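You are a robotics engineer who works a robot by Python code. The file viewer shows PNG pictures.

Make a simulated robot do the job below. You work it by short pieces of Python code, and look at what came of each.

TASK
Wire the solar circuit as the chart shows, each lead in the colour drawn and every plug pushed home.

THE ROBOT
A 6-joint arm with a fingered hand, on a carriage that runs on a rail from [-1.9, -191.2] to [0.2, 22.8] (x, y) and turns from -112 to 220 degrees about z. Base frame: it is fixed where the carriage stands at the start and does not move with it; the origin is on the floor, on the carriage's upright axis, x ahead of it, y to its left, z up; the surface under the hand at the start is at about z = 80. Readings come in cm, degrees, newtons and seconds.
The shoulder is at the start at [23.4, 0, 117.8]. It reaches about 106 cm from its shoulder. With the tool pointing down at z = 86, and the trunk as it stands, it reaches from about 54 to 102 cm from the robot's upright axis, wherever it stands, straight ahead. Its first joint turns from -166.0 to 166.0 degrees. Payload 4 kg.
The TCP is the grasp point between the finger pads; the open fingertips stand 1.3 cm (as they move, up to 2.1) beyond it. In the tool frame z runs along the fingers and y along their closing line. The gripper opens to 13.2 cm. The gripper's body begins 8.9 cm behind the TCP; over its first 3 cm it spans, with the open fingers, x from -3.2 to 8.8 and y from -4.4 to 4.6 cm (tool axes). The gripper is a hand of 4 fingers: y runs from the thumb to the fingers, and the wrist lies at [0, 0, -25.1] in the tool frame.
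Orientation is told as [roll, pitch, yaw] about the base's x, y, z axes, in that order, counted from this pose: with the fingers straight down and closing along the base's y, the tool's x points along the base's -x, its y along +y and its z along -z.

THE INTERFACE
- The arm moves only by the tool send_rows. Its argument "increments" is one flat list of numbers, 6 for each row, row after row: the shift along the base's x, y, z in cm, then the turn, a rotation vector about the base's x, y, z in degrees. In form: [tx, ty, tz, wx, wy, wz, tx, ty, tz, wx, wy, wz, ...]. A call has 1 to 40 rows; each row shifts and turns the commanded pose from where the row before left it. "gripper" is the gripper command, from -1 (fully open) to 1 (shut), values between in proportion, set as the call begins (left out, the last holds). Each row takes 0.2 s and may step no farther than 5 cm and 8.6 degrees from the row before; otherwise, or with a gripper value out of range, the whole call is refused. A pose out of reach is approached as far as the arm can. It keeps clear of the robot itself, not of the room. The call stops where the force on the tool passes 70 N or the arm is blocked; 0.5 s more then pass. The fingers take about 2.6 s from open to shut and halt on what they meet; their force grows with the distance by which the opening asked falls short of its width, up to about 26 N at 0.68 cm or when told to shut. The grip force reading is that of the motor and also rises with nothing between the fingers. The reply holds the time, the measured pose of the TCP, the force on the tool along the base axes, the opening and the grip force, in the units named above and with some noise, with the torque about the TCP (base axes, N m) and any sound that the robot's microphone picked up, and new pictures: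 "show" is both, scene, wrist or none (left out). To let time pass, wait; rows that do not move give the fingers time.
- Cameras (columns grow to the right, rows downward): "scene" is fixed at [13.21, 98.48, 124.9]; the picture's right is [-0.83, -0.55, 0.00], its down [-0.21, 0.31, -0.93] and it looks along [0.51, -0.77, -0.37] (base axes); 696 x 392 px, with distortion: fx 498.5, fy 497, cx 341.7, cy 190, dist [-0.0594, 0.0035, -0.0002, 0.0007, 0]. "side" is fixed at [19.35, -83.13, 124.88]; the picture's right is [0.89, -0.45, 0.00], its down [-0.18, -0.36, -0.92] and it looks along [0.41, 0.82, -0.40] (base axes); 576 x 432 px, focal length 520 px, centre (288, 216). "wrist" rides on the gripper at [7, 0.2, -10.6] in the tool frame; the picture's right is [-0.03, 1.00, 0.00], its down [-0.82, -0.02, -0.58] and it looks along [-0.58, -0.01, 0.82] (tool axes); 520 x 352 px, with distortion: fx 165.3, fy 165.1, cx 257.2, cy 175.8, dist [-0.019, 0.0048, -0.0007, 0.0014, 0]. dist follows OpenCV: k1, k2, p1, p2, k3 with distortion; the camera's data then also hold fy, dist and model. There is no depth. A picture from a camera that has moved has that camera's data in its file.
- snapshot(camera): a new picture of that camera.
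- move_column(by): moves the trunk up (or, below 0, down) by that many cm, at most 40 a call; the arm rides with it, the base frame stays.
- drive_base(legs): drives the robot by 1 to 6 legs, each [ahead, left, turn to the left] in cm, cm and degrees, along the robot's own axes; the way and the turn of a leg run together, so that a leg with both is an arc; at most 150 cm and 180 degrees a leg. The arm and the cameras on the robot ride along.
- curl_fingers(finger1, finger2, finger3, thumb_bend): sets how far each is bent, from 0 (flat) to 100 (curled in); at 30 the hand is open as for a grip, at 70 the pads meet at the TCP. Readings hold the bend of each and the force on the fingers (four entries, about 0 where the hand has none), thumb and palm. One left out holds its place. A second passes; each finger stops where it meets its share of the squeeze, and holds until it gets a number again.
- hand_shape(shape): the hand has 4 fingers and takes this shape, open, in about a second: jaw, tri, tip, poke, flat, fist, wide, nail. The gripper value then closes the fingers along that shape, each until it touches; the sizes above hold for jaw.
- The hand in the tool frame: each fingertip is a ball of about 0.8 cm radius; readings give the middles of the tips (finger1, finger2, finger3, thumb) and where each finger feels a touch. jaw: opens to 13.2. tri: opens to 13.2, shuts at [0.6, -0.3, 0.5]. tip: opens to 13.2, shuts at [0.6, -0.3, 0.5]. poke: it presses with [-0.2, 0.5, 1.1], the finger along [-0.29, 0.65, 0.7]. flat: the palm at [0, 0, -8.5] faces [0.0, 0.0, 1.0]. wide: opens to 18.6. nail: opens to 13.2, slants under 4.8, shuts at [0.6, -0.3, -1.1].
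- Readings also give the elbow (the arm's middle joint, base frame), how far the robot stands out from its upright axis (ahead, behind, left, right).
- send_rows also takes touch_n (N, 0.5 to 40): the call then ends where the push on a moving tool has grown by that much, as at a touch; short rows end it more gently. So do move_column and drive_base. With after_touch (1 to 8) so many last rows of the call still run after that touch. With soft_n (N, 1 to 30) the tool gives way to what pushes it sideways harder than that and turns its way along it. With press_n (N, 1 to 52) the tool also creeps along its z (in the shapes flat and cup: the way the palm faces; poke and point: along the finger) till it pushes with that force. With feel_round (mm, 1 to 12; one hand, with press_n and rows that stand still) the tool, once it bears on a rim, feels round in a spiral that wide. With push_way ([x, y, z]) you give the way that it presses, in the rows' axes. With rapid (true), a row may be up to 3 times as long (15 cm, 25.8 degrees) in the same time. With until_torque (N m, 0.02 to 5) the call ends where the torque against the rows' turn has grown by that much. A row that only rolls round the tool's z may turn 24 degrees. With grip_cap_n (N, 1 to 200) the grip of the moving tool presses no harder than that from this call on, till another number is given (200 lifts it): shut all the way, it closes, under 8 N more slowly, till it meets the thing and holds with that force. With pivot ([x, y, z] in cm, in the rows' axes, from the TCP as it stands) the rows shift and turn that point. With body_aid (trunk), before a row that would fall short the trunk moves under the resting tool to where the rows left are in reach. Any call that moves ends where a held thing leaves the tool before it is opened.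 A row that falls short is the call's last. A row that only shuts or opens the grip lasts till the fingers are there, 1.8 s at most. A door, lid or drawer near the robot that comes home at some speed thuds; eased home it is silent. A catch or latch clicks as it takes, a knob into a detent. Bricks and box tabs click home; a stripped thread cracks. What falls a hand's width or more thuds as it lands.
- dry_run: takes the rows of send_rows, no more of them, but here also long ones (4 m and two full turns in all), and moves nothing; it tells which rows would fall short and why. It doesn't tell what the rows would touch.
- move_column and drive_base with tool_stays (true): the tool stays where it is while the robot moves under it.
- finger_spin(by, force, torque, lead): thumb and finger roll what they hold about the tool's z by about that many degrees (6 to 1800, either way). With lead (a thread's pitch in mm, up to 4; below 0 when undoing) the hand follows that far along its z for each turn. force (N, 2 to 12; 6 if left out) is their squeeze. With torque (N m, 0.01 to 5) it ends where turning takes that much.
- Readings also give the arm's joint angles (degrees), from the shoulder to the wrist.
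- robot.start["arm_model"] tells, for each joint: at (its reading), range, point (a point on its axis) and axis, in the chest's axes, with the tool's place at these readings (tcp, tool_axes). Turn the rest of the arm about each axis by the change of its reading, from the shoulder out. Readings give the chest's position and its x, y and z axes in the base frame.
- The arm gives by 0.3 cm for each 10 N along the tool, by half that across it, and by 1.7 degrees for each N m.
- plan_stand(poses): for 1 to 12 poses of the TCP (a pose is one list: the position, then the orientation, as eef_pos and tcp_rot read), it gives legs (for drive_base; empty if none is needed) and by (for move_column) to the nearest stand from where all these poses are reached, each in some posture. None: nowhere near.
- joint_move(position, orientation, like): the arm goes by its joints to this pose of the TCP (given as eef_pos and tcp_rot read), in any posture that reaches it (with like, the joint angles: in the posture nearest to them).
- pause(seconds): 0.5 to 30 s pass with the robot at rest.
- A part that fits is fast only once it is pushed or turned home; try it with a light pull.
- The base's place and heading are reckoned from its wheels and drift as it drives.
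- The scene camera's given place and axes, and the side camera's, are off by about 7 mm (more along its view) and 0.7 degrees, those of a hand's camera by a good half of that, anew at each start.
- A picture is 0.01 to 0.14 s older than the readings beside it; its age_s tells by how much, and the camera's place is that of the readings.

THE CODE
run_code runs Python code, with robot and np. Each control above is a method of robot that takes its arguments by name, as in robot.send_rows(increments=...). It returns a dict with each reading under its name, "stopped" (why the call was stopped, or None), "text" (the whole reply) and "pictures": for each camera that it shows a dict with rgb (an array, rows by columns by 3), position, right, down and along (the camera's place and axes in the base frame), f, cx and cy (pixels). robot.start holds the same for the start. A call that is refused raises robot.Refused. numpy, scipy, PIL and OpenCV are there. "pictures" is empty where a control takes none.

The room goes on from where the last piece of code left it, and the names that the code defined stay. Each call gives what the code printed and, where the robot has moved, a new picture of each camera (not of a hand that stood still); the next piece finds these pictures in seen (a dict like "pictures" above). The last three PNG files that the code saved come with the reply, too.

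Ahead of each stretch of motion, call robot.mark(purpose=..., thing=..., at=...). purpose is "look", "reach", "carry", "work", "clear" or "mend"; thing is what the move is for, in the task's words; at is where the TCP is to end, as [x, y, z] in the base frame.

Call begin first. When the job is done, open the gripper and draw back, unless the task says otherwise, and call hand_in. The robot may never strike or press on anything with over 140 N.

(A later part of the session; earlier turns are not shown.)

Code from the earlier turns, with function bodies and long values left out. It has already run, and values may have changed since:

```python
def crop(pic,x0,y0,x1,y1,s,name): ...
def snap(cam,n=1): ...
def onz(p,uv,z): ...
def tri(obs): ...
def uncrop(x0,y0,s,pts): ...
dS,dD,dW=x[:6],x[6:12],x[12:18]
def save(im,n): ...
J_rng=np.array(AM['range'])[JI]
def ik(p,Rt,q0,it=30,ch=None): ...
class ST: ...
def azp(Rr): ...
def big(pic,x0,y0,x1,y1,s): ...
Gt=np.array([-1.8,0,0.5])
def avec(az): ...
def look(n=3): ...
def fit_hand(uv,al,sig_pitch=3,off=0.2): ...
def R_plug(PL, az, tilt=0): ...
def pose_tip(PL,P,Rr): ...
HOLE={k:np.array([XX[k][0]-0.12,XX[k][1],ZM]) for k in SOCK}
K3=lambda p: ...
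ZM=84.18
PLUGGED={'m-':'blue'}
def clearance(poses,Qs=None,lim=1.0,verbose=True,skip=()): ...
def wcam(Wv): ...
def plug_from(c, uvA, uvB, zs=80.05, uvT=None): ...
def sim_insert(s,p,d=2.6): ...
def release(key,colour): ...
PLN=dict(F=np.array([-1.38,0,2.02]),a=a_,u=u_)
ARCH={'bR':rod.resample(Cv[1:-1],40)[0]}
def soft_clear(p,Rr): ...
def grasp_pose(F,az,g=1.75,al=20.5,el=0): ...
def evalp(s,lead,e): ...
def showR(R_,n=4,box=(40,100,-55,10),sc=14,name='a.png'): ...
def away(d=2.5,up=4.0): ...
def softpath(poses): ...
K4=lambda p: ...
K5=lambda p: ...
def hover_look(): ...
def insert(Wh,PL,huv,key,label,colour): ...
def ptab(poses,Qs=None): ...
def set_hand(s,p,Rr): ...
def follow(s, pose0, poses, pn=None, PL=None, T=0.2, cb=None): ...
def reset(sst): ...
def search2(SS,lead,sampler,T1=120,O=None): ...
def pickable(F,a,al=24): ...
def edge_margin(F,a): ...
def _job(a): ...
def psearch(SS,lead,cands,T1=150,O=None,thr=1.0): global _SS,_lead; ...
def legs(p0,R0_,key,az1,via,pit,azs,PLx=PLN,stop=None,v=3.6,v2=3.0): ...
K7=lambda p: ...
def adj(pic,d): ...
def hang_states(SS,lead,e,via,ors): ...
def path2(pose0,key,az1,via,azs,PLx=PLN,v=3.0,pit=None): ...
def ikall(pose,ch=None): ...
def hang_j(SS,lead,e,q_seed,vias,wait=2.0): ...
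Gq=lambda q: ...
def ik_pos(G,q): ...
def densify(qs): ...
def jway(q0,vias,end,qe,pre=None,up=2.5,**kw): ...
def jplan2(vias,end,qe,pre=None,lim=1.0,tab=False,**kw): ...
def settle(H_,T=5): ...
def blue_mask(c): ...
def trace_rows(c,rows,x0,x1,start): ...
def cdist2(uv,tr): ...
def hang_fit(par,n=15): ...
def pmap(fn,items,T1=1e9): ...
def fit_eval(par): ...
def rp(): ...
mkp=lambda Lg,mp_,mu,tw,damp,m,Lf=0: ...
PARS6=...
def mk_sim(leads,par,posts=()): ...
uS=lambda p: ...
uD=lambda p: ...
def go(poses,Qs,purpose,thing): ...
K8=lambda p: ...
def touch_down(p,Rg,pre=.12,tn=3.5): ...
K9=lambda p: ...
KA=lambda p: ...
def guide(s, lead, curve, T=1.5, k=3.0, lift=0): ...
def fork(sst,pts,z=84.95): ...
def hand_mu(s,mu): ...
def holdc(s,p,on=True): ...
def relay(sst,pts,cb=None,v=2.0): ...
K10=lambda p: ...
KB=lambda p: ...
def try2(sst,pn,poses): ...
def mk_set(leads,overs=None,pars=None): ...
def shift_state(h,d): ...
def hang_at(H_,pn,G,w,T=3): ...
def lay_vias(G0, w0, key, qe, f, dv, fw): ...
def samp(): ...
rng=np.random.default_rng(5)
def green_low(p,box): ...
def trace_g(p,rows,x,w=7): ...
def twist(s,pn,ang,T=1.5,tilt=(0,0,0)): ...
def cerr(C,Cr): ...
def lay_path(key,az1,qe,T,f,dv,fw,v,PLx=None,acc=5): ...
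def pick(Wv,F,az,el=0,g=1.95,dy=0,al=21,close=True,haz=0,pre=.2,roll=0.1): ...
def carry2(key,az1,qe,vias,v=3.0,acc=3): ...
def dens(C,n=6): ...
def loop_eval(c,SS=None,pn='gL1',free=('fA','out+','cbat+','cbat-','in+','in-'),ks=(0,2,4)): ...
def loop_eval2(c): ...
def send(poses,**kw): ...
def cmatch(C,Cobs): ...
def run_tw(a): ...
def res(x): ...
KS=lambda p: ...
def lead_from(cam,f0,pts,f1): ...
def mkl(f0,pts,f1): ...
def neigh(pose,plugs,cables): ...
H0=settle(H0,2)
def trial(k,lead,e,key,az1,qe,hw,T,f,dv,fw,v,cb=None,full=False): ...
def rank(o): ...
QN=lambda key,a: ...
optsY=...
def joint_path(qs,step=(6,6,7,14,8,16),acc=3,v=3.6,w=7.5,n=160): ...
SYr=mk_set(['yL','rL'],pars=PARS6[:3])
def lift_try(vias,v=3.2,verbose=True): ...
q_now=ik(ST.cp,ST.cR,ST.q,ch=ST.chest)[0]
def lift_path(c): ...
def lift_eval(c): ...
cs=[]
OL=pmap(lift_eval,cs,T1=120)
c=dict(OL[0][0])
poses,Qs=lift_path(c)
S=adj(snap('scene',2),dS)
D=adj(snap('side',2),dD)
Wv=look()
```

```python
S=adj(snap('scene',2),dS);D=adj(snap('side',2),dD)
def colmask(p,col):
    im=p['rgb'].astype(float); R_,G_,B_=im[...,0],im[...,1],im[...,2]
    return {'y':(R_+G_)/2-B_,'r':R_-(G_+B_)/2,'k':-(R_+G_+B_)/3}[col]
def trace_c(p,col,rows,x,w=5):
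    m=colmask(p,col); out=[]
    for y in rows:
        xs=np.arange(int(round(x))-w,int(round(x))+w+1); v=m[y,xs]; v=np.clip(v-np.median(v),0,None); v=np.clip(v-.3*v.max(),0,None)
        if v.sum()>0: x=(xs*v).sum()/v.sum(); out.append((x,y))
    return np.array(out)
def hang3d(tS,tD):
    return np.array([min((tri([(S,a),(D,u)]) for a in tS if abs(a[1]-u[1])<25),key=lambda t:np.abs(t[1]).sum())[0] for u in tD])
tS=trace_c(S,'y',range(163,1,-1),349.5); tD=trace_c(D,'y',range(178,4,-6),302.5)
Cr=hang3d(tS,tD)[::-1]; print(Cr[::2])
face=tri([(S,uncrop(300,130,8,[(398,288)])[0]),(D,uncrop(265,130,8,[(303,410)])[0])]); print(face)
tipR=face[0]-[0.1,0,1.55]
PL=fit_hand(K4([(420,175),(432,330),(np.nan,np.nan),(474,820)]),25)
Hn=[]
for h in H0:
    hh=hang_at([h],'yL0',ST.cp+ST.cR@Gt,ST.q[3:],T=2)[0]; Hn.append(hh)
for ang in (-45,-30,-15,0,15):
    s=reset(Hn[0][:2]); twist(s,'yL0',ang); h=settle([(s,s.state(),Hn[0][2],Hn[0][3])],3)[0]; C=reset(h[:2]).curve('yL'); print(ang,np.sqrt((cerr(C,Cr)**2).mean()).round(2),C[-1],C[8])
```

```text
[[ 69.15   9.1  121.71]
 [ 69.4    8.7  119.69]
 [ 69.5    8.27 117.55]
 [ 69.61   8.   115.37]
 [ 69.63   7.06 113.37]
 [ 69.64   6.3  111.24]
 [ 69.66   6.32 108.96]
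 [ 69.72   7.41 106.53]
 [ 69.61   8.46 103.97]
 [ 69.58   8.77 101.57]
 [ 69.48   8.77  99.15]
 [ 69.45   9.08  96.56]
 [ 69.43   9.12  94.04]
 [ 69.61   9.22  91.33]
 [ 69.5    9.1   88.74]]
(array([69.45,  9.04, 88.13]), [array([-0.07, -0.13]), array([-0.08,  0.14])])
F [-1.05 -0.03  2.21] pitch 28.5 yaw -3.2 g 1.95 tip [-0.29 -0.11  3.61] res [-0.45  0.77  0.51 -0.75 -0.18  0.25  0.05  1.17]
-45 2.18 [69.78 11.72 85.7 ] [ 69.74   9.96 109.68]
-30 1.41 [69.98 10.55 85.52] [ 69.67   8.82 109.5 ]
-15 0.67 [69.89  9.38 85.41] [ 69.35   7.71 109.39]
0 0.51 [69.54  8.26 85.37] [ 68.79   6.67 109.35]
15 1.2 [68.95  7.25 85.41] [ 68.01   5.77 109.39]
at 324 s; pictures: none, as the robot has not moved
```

```python
HT=[]
for k,ang in zip([0,1,2,3,4,5,0,3],[-8,-8,-8,-15,0,-8,-35,15]):
    s=reset(Hn[k][:2]); twist(s,'yL0',ang); h=settle([(s,s.state(),Hn[k][2],Hn[k][3])],3)[0]; C=reset(h[:2]).curve('yL'); HT.append((h,tipR-C[-1]))
q_now=ik(ST.cp,ST.cR,ST.q,ch=ST.chest)[0]; G_now=ST.cp+ST.cR@Gt
def trialT(k,lead,e,key,cb=None,full=False,**c):
    h,d=HT[k]; h=shift_state(h,d); s=reset(h[:2]); pn=lead+str(e)
    poses,Qs=lay_path(key,PLx=PLN,**c); n=len(poses)
    ps=[(p+d*(1-min(1,max(0,(i-5)/(n-9)))),R_) for i,(p,R_) in enumerate(poses)]
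    follow(s,h[2],ps,pn,cb=cb); s.wait(.4)
    set_hand(s,[0,0,200],np.eye(3)); sim_insert(s,pn)
    PLUGGED[key]='x'; o=evalp(s,lead,e); del PLUGGED[key]; o['n']=n; return o
trialH=trial; trial=trialT
cands=[]
for i in range(300):
    key,az1,qe=optsY[rng.choice([2,3,3,4,4,5])]
    cands.append(dict(e=0,key=key,az1=az1,qe=qe,T=[round(rng.uniform(68,69.6),1),round(rng.uniform(9.5,11.5),1),round(rng.uniform(84.2,85.2),1)],f=[.3,.7],
      dv=(rng.normal(0,1.3,(2,3))+[[0,0,0],[0,0,0]]).round(1).tolist(),fw=[round(rng.uniform(.2,.4),1),round(rng.uniform(.6,.9),1)],v=round(rng.uniform(2.2,2.6),1)))
O3=psearch(list(range(8)),'yL',cands,T1=110,thr=2)
showR(O3,n=4,box=(40,85,-20,40),sc=14)
```

```text
54 tried; all good 17
0 3.80 {'e': 0, 'key': 'fA', 'az1': 120, 'qe': [22.0, 49.0, 125.0, 49.0, -17.0, -101.0], 'T': [68.3, 10.7, 84.6], 'f': [0.3, 0.7], 'dv': [[1.7, 0.3, -1.3], [-0.5, 0.6, -0.5]], 'fw': [0.4, 0.6], 'v': 2.6} 20
     F [69.54  8.28 84.63] az 96 el 0 clr (2.41, 'box13') soft 4.3 apex [ 73.76 -13.36  85.56]
     F [70.76  8.62 84.64] az 92 el -0 clr (2.78, 'box13') soft 4.2 apex [ 73.71 -13.25  85.57]
     F [69.2   8.35 84.64] az 96 el -0 clr (2.23, 'box13') soft 4.2 apex [ 70.31 -13.74  85.81]
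     F [70.07  8.26 84.64] az 94 el -0 clr (2.6, 'box13') soft 4.3 apex [ 74.06 -13.46  85.42]
     F [68.95  8.19 84.62] az 95 el -0 clr (1.91, 'box13') soft 3.7 apex [ 70.41 -13.87  85.92]
     F [70.39  8.52 84.63] az 96 el 0 clr (2.74, 'box13') soft 5.0 apex [ 74.52 -13.13  85.23]
     F [69.07  8.77 84.63] az 102 el -0 clr (2.78, 'box13') soft 5.3 apex [ 75.05 -12.44  84.88]
     F [69.14  8.07 84.64] az 96 el 0 clr (2.28, 'box13') soft 4.0 apex [ 74.07 -13.35  85.78]
1 3.79 {'e': 0, 'key': 'fA', 'az1': 120, 'qe': [22.0, 49.0, 125.0, 49.0, -17.0, -101.0], 'T': [69.2, 9.8, 84.5], 'f': [0.3, 0.7], 'dv': [[-0.6, -1.0, 0.7], [1.5, 2.0, -0.3]], 'fw': [0.3, 0.6], 'v': 2.5} 20
     F [69.72  7.75 84.59] az 97 el -0 clr (2.69, 'box13') soft 4.3 apex [ 73.4  -13.99  85.79]
     F [70.98  7.91 84.63] az 91 el -0 clr (2.68, 'box13') soft 4.0 apex [ 73.32 -13.97  85.78]
     F [69.37  7.62 84.64] az 97 el 0 clr (2.54, 'box13') soft 4.0 apex [ 72.06 -14.36  85.69]
     F [70.34  7.64 84.65] az 94 el -0 clr (2.73, 'box13') soft 4.4 apex [ 73.84 -14.18  85.21]
     F [69.05  7.43 84.64] az 95 el -0 clr (2.02, 'box13') soft 3.4 apex [ 70.8  -14.53  86.44]
     F [70.73  7.92 84.63] az 94 el 0 clr (2.71, 'box13') soft 4.8 apex [ 73.68 -13.93  85.51]
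     F [69.46  7.99 84.64] az 101 el -0 clr (2.73, 'box13') soft 4.9 apex [ 74.49 -13.43  85.04]
     F [69.69  7.71 84.65] az 94 el 0 clr (2.29, 'box13') soft 3.9 apex [ 73.49 -13.97  85.79]
2 3.78 {'e': 0, 'key': 'fA', 'az1': 135, 'qe': [25.0, 49.0, 128.0, 23.0, -17.0, -94.0], 'T': [68.7, 11.1, 84.9], 'f': [0.3, 0.7], 'dv': [[-0.1, 3.3, 0.1], [-3.6, 0.3, 0.0]], 'fw': [0.2, 0.8], 'v': 2.5} 21
     F [70.03  9.22 84.64] az 100 el 0 clr (2.9, 'box13') soft 6.0 apex [ 74.95 -12.31  84.53]
     F [70.56  9.97 84.64] az 101 el 0 clr (3.29, 'box13') soft 7.0 apex [ 74.73 -11.72  83.69]
     F [69.53  9.15 84.62] az 93 el -0 clr (2.09, 'box13') soft 3.7 apex [ 72.59 -12.76  85.49]
     F [69.67  9.16 84.6 ] az 104 el 0 clr (2.93, 'box13') soft 6.3 apex [ 75.31 -12.15  83.37]
     F [69.56  9.08 84.63] az 92 el 0 clr (1.83, 'box13') soft 3.2 apex [ 72.2  -12.88  85.47]
     F [70.33  9.41 84.6 ] az 100 el -0 clr (2.98, 'box13') soft 6.3 apex [ 75.01 -12.15  84.13]
     F [69.62  9.61 84.64] az 102 el 0 clr (3.01, 'box13') soft 6.2 apex [ 75.34 -11.63  83.98]
     F [69.56  8.72 84.64] az 96 el -0 clr (2.52, 'box13') soft 4.5 apex [ 74.28 -12.82  85.58]
3 3.78 {'e': 0, 'key': 'fA', 'az1': 120, 'qe': [22.0, 49.0, 125.0, 49.0, -17.0, -101.0], 'T': [68.9, 10.0, 84.9], 'f': [0.3, 0.7], 'dv': [[-2.8, -2.1, -0.9], [3.1, 1.2, 0.1]], 'fw': [0.2, 0.7], 'v': 2.5} 21
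     F [69.71  7.82 84.6 ] az 97 el 0 clr (2.69, 'box13') soft 4.4 apex [ 73.69 -13.87  85.48]
     F [70.35  8.32 84.65] az 94 el -0 clr (2.74, 'box13') soft 4.4 apex [ 73.64 -13.5   85.53]
     F [68.76  7.63 84.65] az 108 el 0 clr (2.59, 'box13') soft 5.5 apex [ 72.48 -14.13  85.69]
     F [70.24  7.91 84.64] az 95 el -0 clr (2.74, 'box13') soft 4.6 apex [ 73.95 -13.89  85.31]
     F [69.01  7.75 84.65] az 101 el -0 clr (2.73, 'box13') soft 4.5 apex [ 70.54 -14.12  86.15]
     F [70.21  8.09 84.63] az 96 el -0 clr (2.72, 'box13') soft 4.9 apex [ 73.88 -13.65  85.57]
     F [69.02  7.98 84.61] az 103 el -0 clr (2.71, 'box13') soft 4.9 apex [ 74.61 -13.3   85.03]
     F [69.28  7.82 84.65] az 95 el -0 clr (2.18, 'box13') soft 3.8 apex [ 73.62 -13.75  85.78]
at 324 s; pictures: a.png
```

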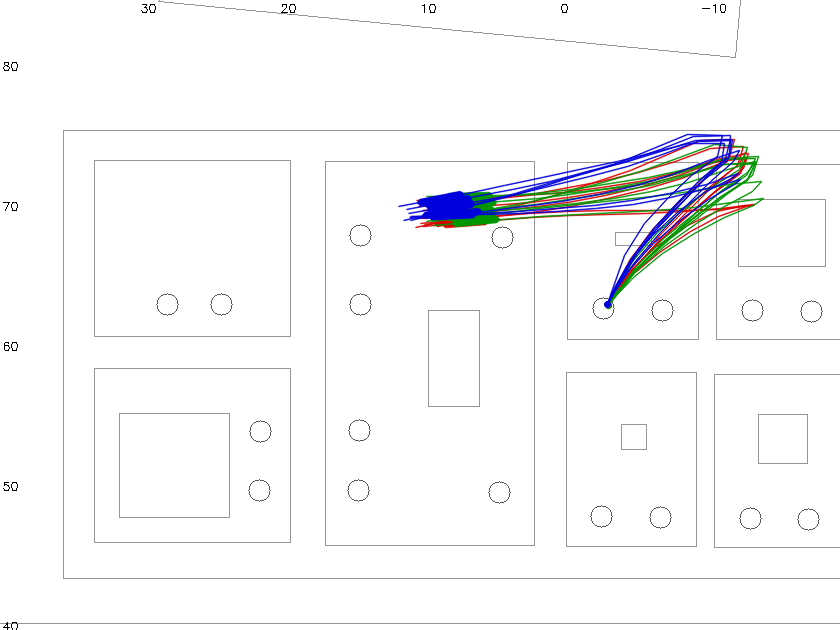

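```python
c=dict(O3[0][1]); c.pop('e'); c['T']=[68.5,10.6,84.7]; c['dv']=[[1.0,.3,-.8],[0,.6,-.3]]
poses,Qs=lay_path(**c); poses[-1]=pose_tip(PL,HOLE['fA']+[0,0,1.0],R_plug(PL,c['az1']))
print(np.minimum(Qs-J_rng[:,0],J_rng[:,1]-Qs).min(0).round(0),np.abs(Qs[:,4]).min()); w=clearance(poses,Qs,1.5); clearance([pose_tip(PL,HOLE['fA']-[0,0,1.3],R_plug(PL,c['az1']))],lim=1.5); softpath(poses)
if not w or min(v[0] for v in w.values())>.7:
    r=go(poses,Qs,'carry','yellow plug to FUSE A'); Wh=hover_look()
    save(np.hstack([big(ST.S,310,130,450,220,5),big(ST.D,260,170,390,260,5)]),'b.png')
```

```text
[138.  67.  16. 129.  53.  80.] 3.999999999999987
close: []
close: [(('idle', 'box6'), (1.09, 0)), (('idle', 'box3'), (1.21, 0)), (('tip', 'box4'), (1.34, 0)), (('dist', 'box4'), (1.34, 0)), (('idle', 'box4'), (1.48, 0))]
soft [37, 36, 34, 33, 30, 28, 26, 23, 21, 19, 17, 14, 12, 10, 8, 7, 5, 4, 3, 3, 3]
dry: every row is in reach
fingertips at the last pose, as now bent (base frame): [[62.4, 1.4, 88.5], [64.0, -2.4, 88.7], [61.9, -3.4, 88.7], [59.2, -0.6, 88.1]]
t 328.8 stop None pos [62.04, -1.49, 87.98] rot [4.0, -28.5, -62.0] F [0.1, 0.1, 0.2] w 2.33 g 4.8 ff [0.1, 5.0, 4.9, 0.0, 0.0, 0.0] q [20.6, 50.9, 0.0, 129.9, 32.7, -29.4, -82.0]
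   err [ 0.11 -0.07 -0.24] [ 0.15 -0.33 -0.09]
at 329 s; pictures: scene, wrist, side, a.png, b.png
```

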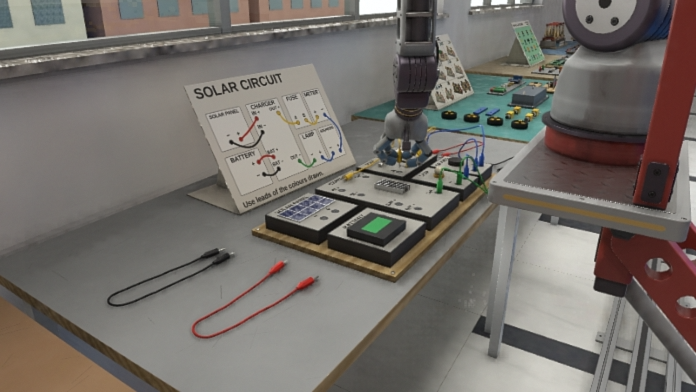

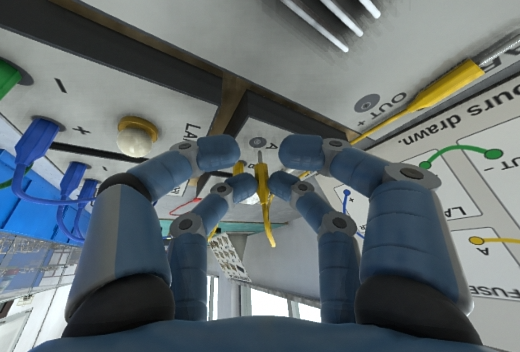

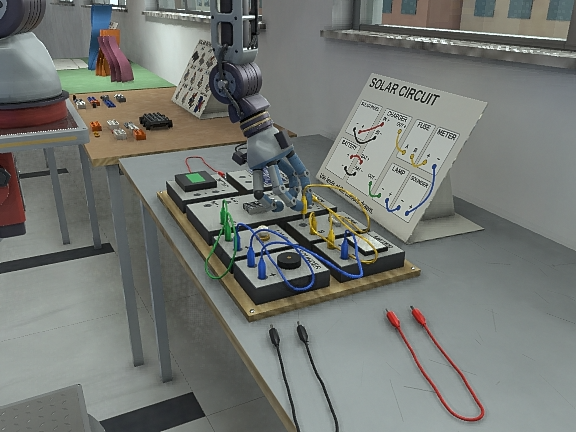

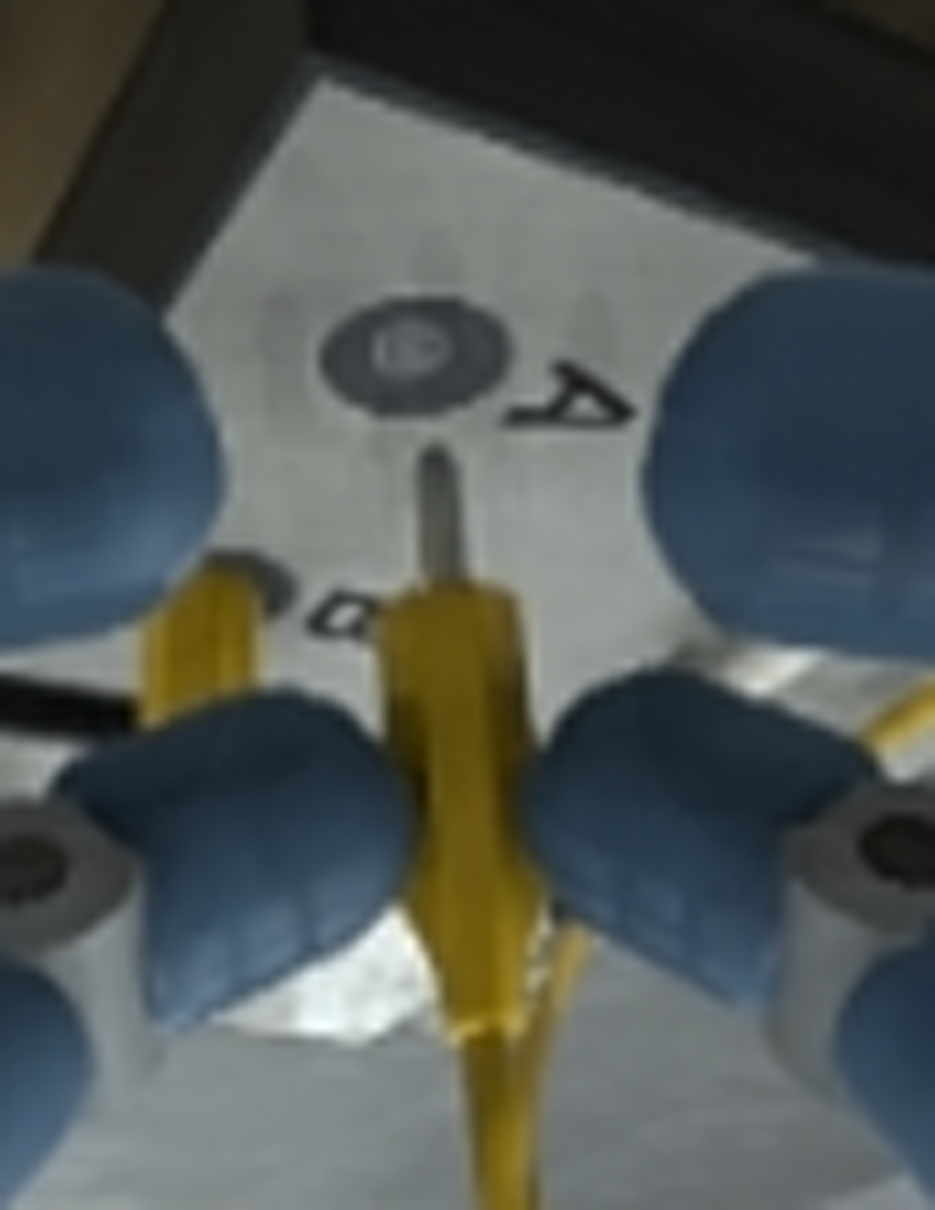

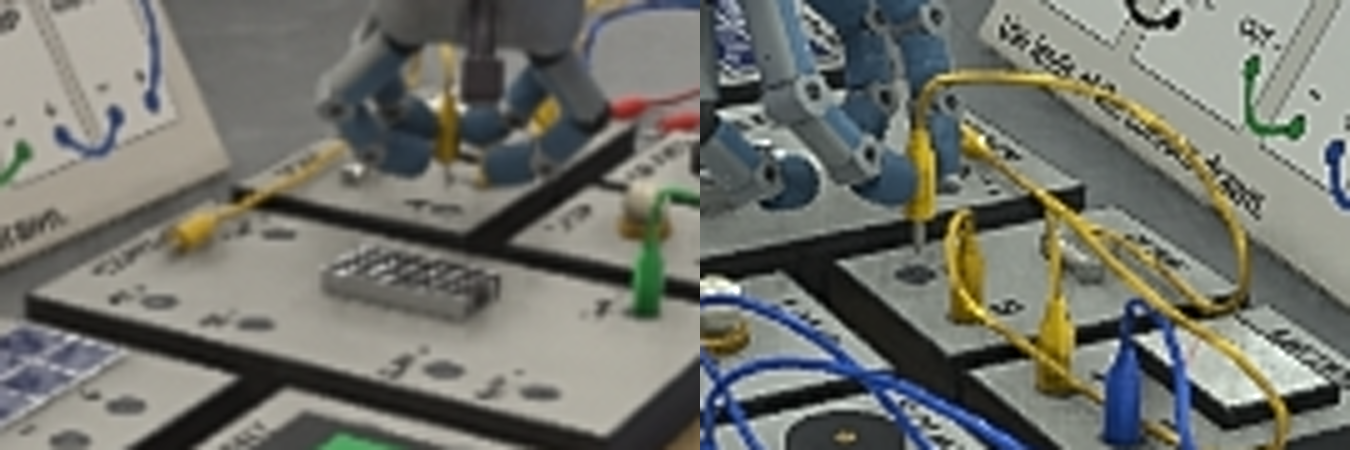

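```python
print(onz(ST.S,uncrop(310,130,5,[(183,240),(216,218)]),84.7),onz(wcam(Wh),np.array([(475,68),(417,103)]),84.7))
PL=fit_hand(K3([(436,443),(447,580),(np.nan,np.nan),(483,1030)]),26)
ok=insert(Wh,PL,K3([(412,348)]),'fA','FUSE A','yellow'); print(ok)
```

```text
[[70.76  8.27 84.7 ]
 [71.04  4.96 84.7 ]] [[70.93  8.49 84.7 ]
 [70.86  5.78 84.7 ]]
F [-1.08 -0.06  2.19] pitch 27.8 yaw -3.0 g 1.92 tip [-0.33 -0.14  3.61] res [-0.3   0.3   0.34 -0.24 -0.12  0.05 -0.01  0.6 ]
hole [62.82 -3.14 84.27] tip [62.96 -3.15 85.21] d [-0.15  0.01 -0.94] axis [ 0.01 -0.01 -1.  ] zoff -0.13
t 330.7 stop None pos [62.0, -1.39, 86.71] rot [3.3, -28.2, -61.8] F [-0.3, 0.3, 2.5] w 2.33 g 5.1 ff [0.0, 5.5, 5.2, 0.0, 0.0, 0.1] q [20.6, 52.8, 0.0, 129.0, 32.5, -29.8, -81.8]
   err [ 0.18  0.04 -0.05] [-0.33 -0.36 -0.22]
depth 0.58
t 331.8 stop None pos [61.8, -1.51, 86.07] rot [3.3, -28.2, -61.7] F [-0.2, 0.5, 4.1] w 2.33 g 6.5 ff [0.0, 6.3, 6.2, 0.0, 0.0, 0.1] q [20.5, 53.9, 0.0, 128.6, 32.0, -30.6, -81.0]
   err [-0.02 -0.08  0.06] [-0.33 -0.36 -0.12]
   mean [-0.47, 0.81, 5.02] tip [62.81 -3.24 83.05] [None, [-1.88, 0.6, 0.48], [-2.0, -0.41, 0.39], None] [[-1.77, 1.27, 0.54], [-1.78, -1.01, 0.29]] [] []
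depth 1.22 [0.0, 6.3, 6.2, 0.0, 0.0, 0.1]
curl 64.5 bend [70.0, 64.0, 64.0, 52.0] ff [0.1, 0.0, 0.0, 0.0, 0.1, 0.0] F [-0.1, 0.08, 1.22] [[1.79, 1.7, -1.34], [-1.72, 1.78, 0.55], [-1.83, -1.85, 0.55], [1.87, -2.0, -1.12]] None None
t 334.0 stop None pos [62.03, -1.58, 87.61] rot [0.1, -22.3, -60.4] F [-0.3, -0.4, 0.3] w 2.31 g 0.1 ff [0.0, 0.0, 0.0, 0.0, 0.1, 0.0] q [21.6, 50.2, 0.0, 125.9, 45.5, -19.3, -97.0]
   err [ 0.14 -0.03 -0.1 ] [-0.21 -0.23 -0.32]
curl 71 bend [70.0, 69.0, 69.0, 96.0] ff [0.0, 7.8, 7.1, 0.0, 0.1, 0.1] F [0.15, 0.07, 0.38] [[1.79, 1.7, -1.34], [-1.8, 0.9, 0.5], [-1.86, -0.94, 0.53], [1.87, -2.0, -1.12]] [None, [-1.74, 0.45, 0.72], [-1.79, -0.38, 0.74], None] None
   HEARD snap
t 336.6 stop None pos [62.2, -1.6, 86.91] rot [0.2, -22.9, -60.4] F [-0.1, 0.4, 15.3] w 2.31 g 12.7 ff [0.0, 13.4, 12.6, 0.0, 0.1, 0.0] q [21.3, 51.6, 0.0, 125.7, 42.9, -20.9, -94.1]
   err [ 0.31 -0.05  0.6 ] [-0.69 -0.61 -0.29]
   mean [0.07, 1.03, 16.05] tip [62.93 -3.15 83.72] [None, [-1.75, 0.57, 0.65], [-1.72, -0.38, 0.56], None] [[-1.84, 1.06, 0.53], [-1.86, -0.94, 0.53]] ['heard'] []
HEARD ['snap']
True
at 337 s; pictures: scene, wrist, side, a.png
```

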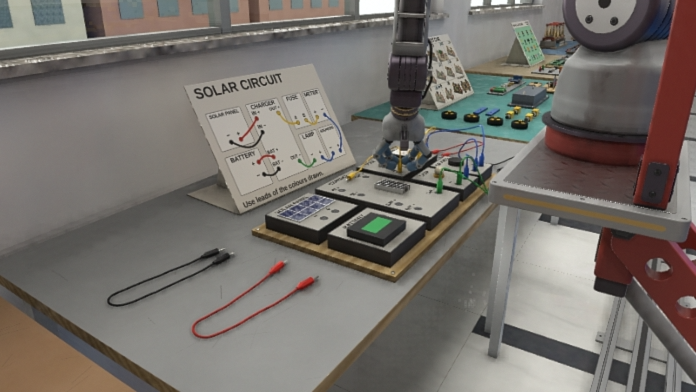

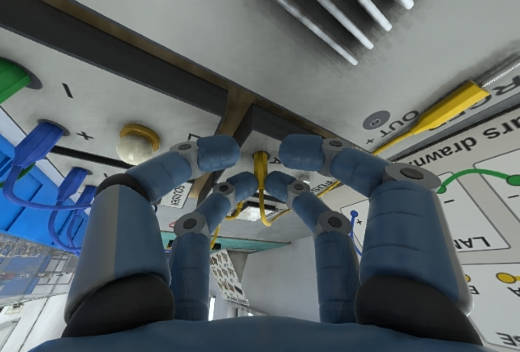

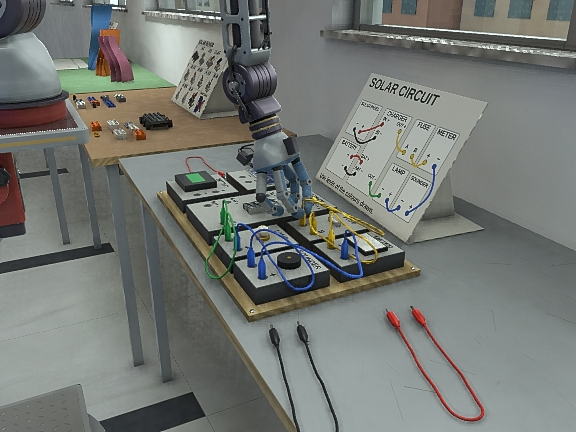

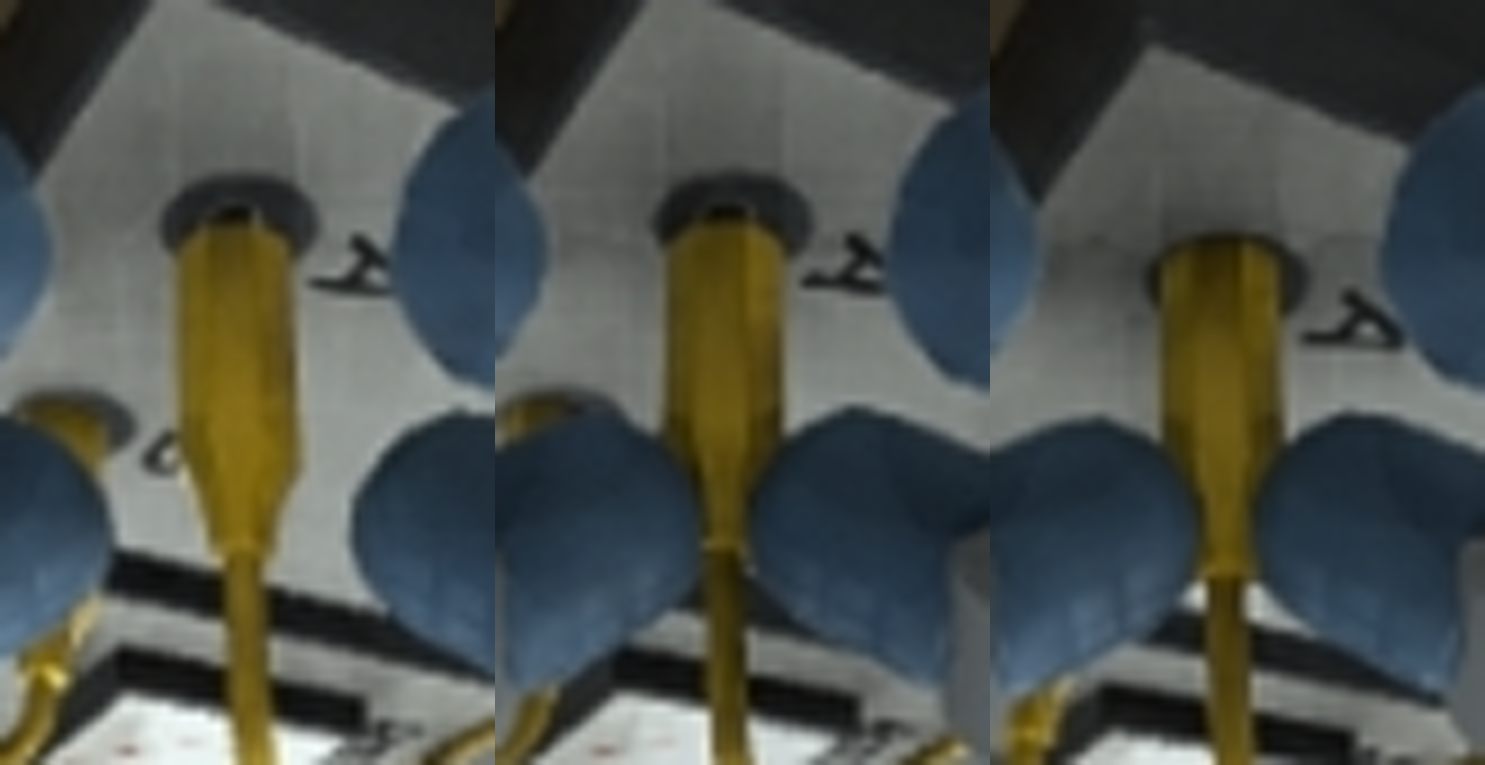

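```python
Wv=release('fA','yellow')
Sx=adj(snap('scene',2),dS);Dx=adj(snap('side',2),dD)
save(np.hstack([big(Sx,330,130,450,200,7),big(Dx,290,185,390,255,7)]),'b.png'); crop(Wv,340,50,520,190,5,'c.png')
```

```text
t 337.7 stop None pos [61.87, -1.59, 87.43] rot [0.2, -22.2, -60.4] F [0.3, 0.7, 0.1] w 2.29 g 5.0 ff [0.1, 5.3, 4.1, 0.0, 0.0, 0.0] q [21.7, 50.7, 0.0, 125.8, 44.6, -19.6, -96.2]
   err [-0.02 -0.04  0.02] [-0.08 -0.26 -0.29]
curl 64 bend [70.0, 64.0, 64.0, 52.0] ff [0.0, 0.0, 0.1, 0.0, 0.0, 0.0] F [0.38, 0.13, -0.19] [[1.79, 1.7, -1.34], [-1.83, 1.77, 0.52], [-1.79, -1.72, 0.5], [1.87, -2.0, -1.12]] None None
at 339 s; pictures: scene, wrist, side, a.png, b.png, c.png
```

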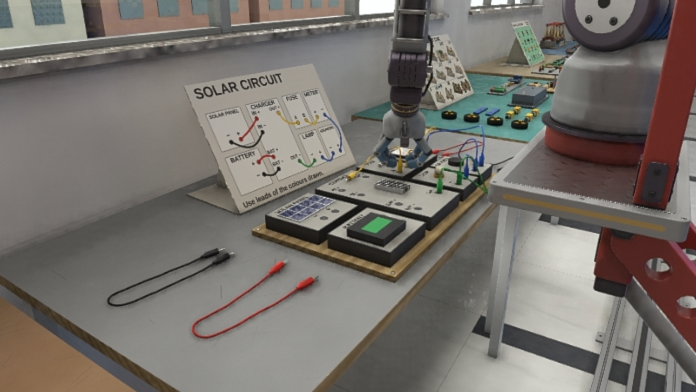

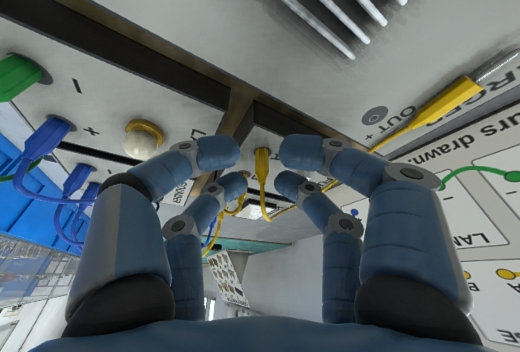

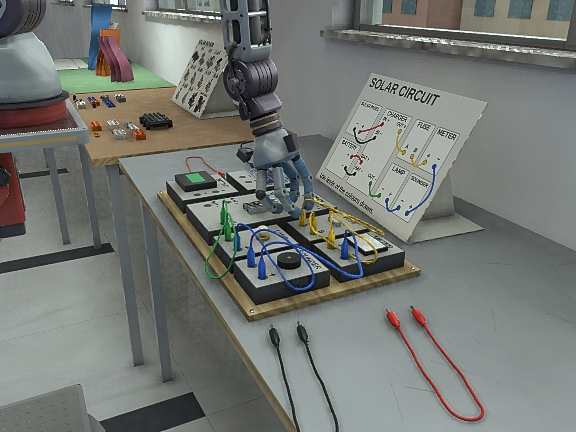

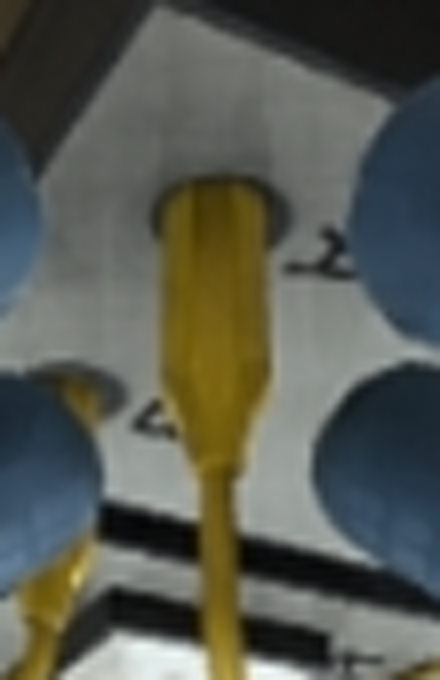

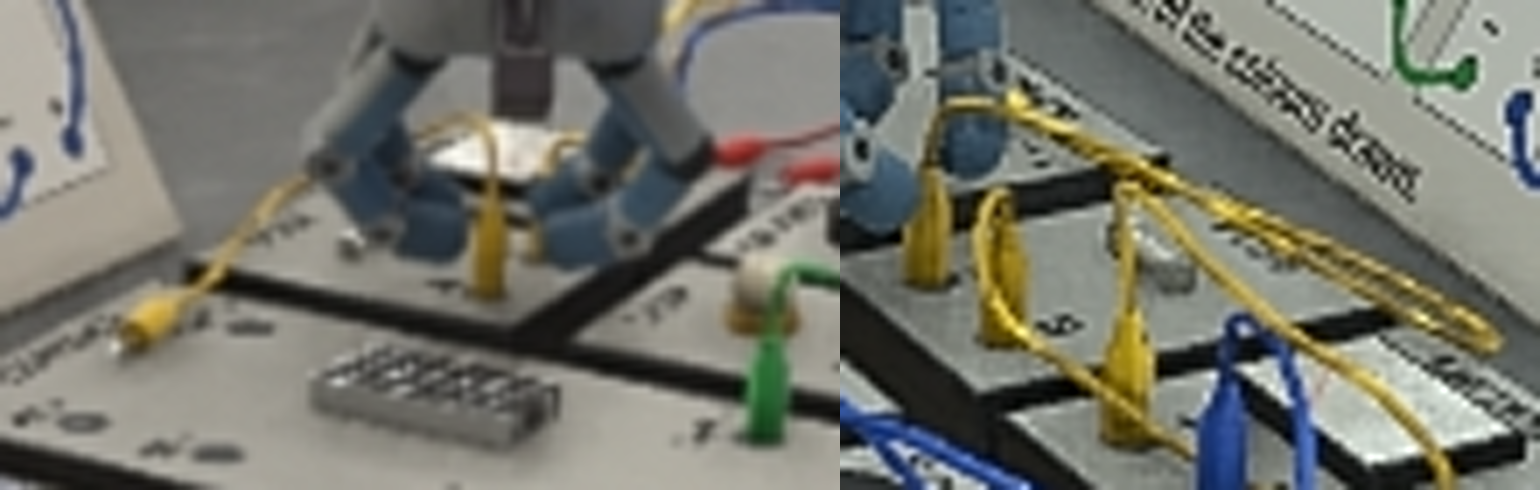

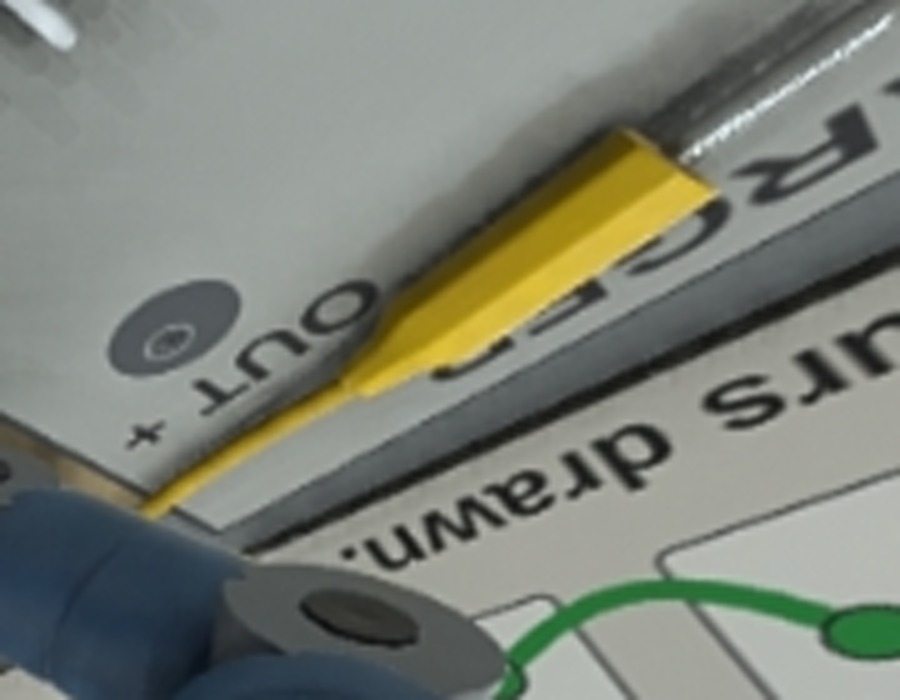

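```python
cw=wcam(Wv); pp=onz(cw,uncrop(340,50,5,[(670,160),(348,388)]),84.73); print(pp,np.degrees(np.arctan2(*(pp[0]-pp[1])[1::-1])), 'bore out+',onz(cw,uncrop(340,50,5,[(170,341)]),ZM))
ARCH['y2']=dens(np.array([[62.9,-3.1,88],[63.5,-3.8,89.7],[66,-6,89],[69,-9,87],[72,-12.5,85]]),3)
Fg=np.r_[pp[0][:2],84.73]; azg=94
hp=grasp_pose(Fg,azg,g=1.95,al=27); print(soft_clear(*hp)); clearance([hp],lim=2.5); hp=(hp[0]+[0,0,3],hp[1]); print(ikall(hp)); qe=ikall(hp)[0]
poses,Qs=jplan2([((66,3,96),(55,25,-85))],hp,qe,pre=away(1.5,4.5),up=2.5,v=3.2,w=8.2,acc=3,tab=True)
```

```text
[[70.22  8.16 84.73]
 [70.82  4.77 84.73]] 100.01478607344168 bore out+ [[68.3   3.87 84.18]]
1.732256713285766
close: [(('dist', 'box3'), (-0.01, 0)), (('tip', 'box3'), (0.05, 0)), (('mid', 'box3'), (0.81, 0)), (('prox', 'box3'), (2.03, 0))]
[array([ 35.19,  75.52,  72.41,  43.88,  85.08, -65.6 ]), array([  35.19,   75.52,   72.41, -136.12,  -85.08,  114.4 ])]
rows 17 margin [128.  42.  19. 109.  30.  71.] q6 nearest 0: 3.8 end [ 35.  76.  72.  44.  85. -66.]
close: [(('tip', 'plug fA'), (0.75, 0))]
soft [1, 2, 3, 4, 5, 6, 7, 8, 8, 8, 8, 7, 7, 6, 5, 4, 3]
0 [62.69 -2.91 88.6 ] [120. 112.] roll -0 [ 21.  49. 127.  47. -19. -98.]
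1 [62.43 -2.33 90.52] [120. 112.] roll 0 [  21.   46.  128.   50.  -17. -101.]
2 [62.64 -1.19 92.45] [116. 108.] roll 4 [  22.   42.  128.   53.  -11. -101.]
3 [63.3  -0.32 93.19] [111. 102.] roll 8 [ 23.  41. 127.  54.  -4. -98.]
4 [64.02  0.58 93.87] [106.  96.] roll 11 [ 25.  40. 125.  54.   4. -95.]
5 [64.74  1.47 94.58] [101.  89.] roll 14 [ 27.  40. 123.  54.  11. -91.]
6 [65.48  2.36 95.24] [96. 81.] roll 15 [ 29.  40. 121.  55.  19. -88.]
7 [66.24  3.11 95.48] [91. 73.] roll 15 [ 31.  41. 118.  54.  27. -84.]
8 [66.88  3.61 94.96] [89. 66.] roll 14 [ 32.  44. 114.  53.  35. -82.]
9 [67.47  4.03 94.27] [87. 59.] roll 12 [ 34.  48. 109.  52.  43. -79.]
10 [68.06  4.46 93.56] [86. 52.] roll 10 [ 35.  52. 104.  50.  51. -76.]
11 [68.64  4.87 92.86] [86. 46.] roll 8 [ 36.  56.  98.  49.  59. -74.]
12 [69.22  5.28 92.15] [87. 40.] roll 5 [ 36.  61.  92.  47.  67. -71.]
13 [69.79  5.68 91.45] [90. 34.] roll 3 [ 36.  65.  85.  46.  74. -69.]
14 [70.25  6.03 90.59] [92. 30.] roll 1 [ 35.  70.  78.  45.  82. -66.]
15 [70.36  6.18 89.01] [94. 27.] roll 0 [ 35.  74.  74.  44.  85. -66.]
16 [70.35  6.22 87.95] [94. 27.] roll -0 [ 35.  76.  72.  44.  85. -66.]
at 339 s; pictures: none, as the robot has not moved
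```

```python
Fg=np.array([70.4,8.25,84.73]); azg=97
hp=grasp_pose(Fg,azg,g=1.95,al=25); hp=(hp[0]+[0,0,3],hp[1]); qe=ikall(hp)[0]
poses,Qs=jplan2([((66,3,95.5),(48,25,-82))],hp,qe,pre=away(1.5,4.5),up=2.5,v=3.2,w=8.2,acc=3)
r=go(poses,Qs,'reach','second plug of the second yellow lead')
Wv=look(); crop(Wv,225,135,305,225,12,'a.png')
```

```text
rows 17 margin [129.  40.  19. 112.  26.  71.] q6 nearest 0: 4.0 end [ 35.  78.  68.  43.  89. -65.]
close: [(('tip', 'plug fA'), (0.73, 0))]
soft [1, 2, 3, 4, 5, 6, 7, 8, 8, 8, 8, 7, 7, 6, 6, 4, 3]
dry: every row is in reach
fingertips at the last pose, as now bent (base frame): [[72.5, 6.4, 91.9], [72.5, 6.5, 87.9], [68.9, 6.1, 87.9], [68.7, 6.2, 91.8]]
t 342.4 stop None pos [70.72, 6.64, 89.78] rot [-0.8, 64.5, -84.1] F [-0.4, 0.5, -0.1] w 2.34 g 0.1 ff [0.0, 0.1, 0.0, 0.0, 0.1, 0.1] q [34.7, 77.4, 0.0, 68.5, 42.6, 88.7, -64.8]
   err [ 0.12  0.02 -0.01] [-0.54  0.28 -0.38]
at 342 s; pictures: scene, wrist, side, a.png
```

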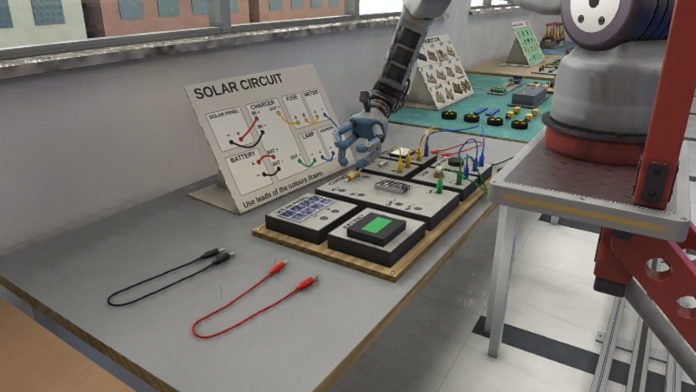

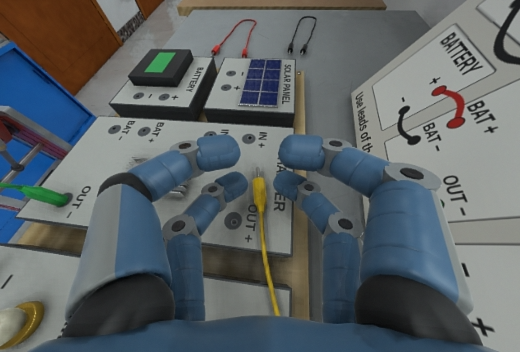

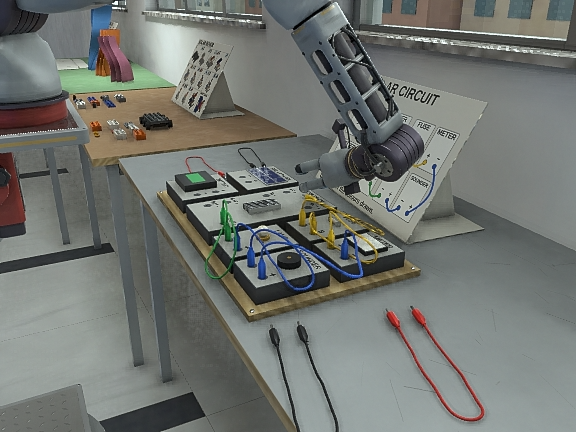

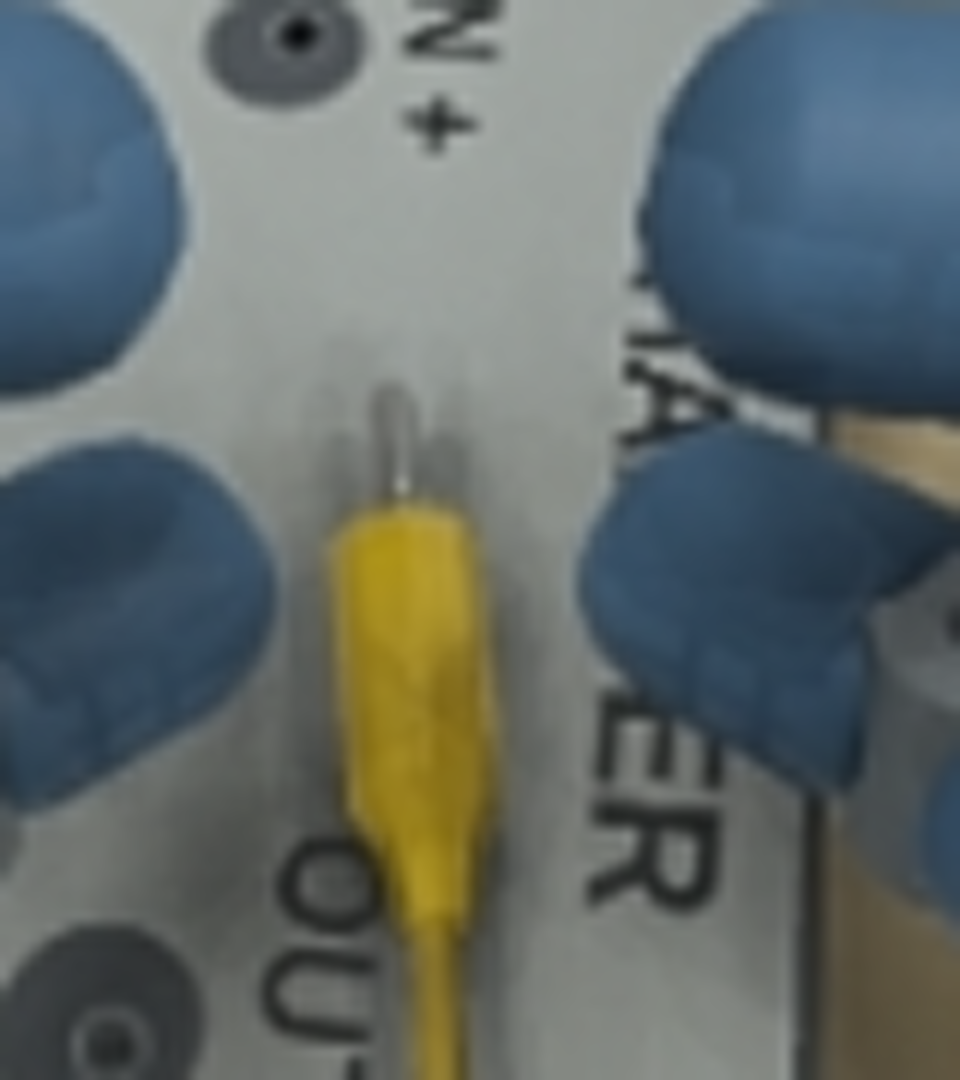

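```python
cw=wcam(Wv)
Fq,azq=plug_from(cw,K4([(402,505)]),K4([(435,918)]),zs=84.2,uvT=K4([(392,381)]))
print('bores in+, out+',onz(cw,K4([(297,33),(110,1045)]),ZM))
clearance([grasp_pose(Fq,azq,g=1.95,al=24)],lim=3)
robot.mark(purpose='reach',thing='second plug of the second yellow lead',at=[float(x) for x in grasp_pose(Fq,azq,g=1.95,al=24)[0]])
Wg=pick(Wv,Fq,azq,al=24)
```

```text
pin 1.54 F [70.19  8.44 84.75] az 100.2 len 3.43
bores in+, out+ [[68.42 14.45 84.18]
 [68.34  4.05 84.18]]
close: [(('dist', 'box3'), (0.0, 0)), (('tip', 'box3'), (0.07, 0)), (('mid', 'box3'), (0.74, 0)), (('prox', 'box3'), (1.85, 0)), (('pod', 'box4'), (2.34, 0)), (('prox', 'box4'), (2.47, 0)), (('mid', 'box4'), (2.57, 0)), (('palm', 'box13'), (2.91, 0))]
close: [(('dist', 'box3'), (0.06, 0)), (('tip', 'box3'), (0.12, 0))]
t 346.1 stop None pos [70.44, 6.64, 86.93] rot [0.4, 66.2, -79.4] F [0.7, 1.3, 7.2] w 2.34 g 3.8 ff [0.1, 3.6, 3.5, 0.1, 0.1, 0.0] q [34.2, 83.1, 0.0, 61.4, 41.0, 92.5, -65.6]
   err [ 0.08 -0.11  0.75] [-0.26  0.11 -0.21]
G [70.49  6.38 85.08] mean [0.28, 0.72, 6.13] [None, [-2.32, 1.73, 1.45], [-2.37, -1.74, 1.5], None]
curl 75 bend [70.0, 70.0, 67.0, 52.0] ff [0.0, 4.4, 8.8, 0.1, 0.0, 0.0] F [-1.07, 0.57, 5.74] [[1.79, 1.7, -1.34], [-1.82, 1.02, 0.22], [-1.77, -1.31, 0.46], [1.87, -2.0, -1.12]] [None, [-1.95, 0.45, 0.21], [-2.08, -0.91, 0.88], None] None
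at 347 s; pictures: scene, wrist, side, a.png
```

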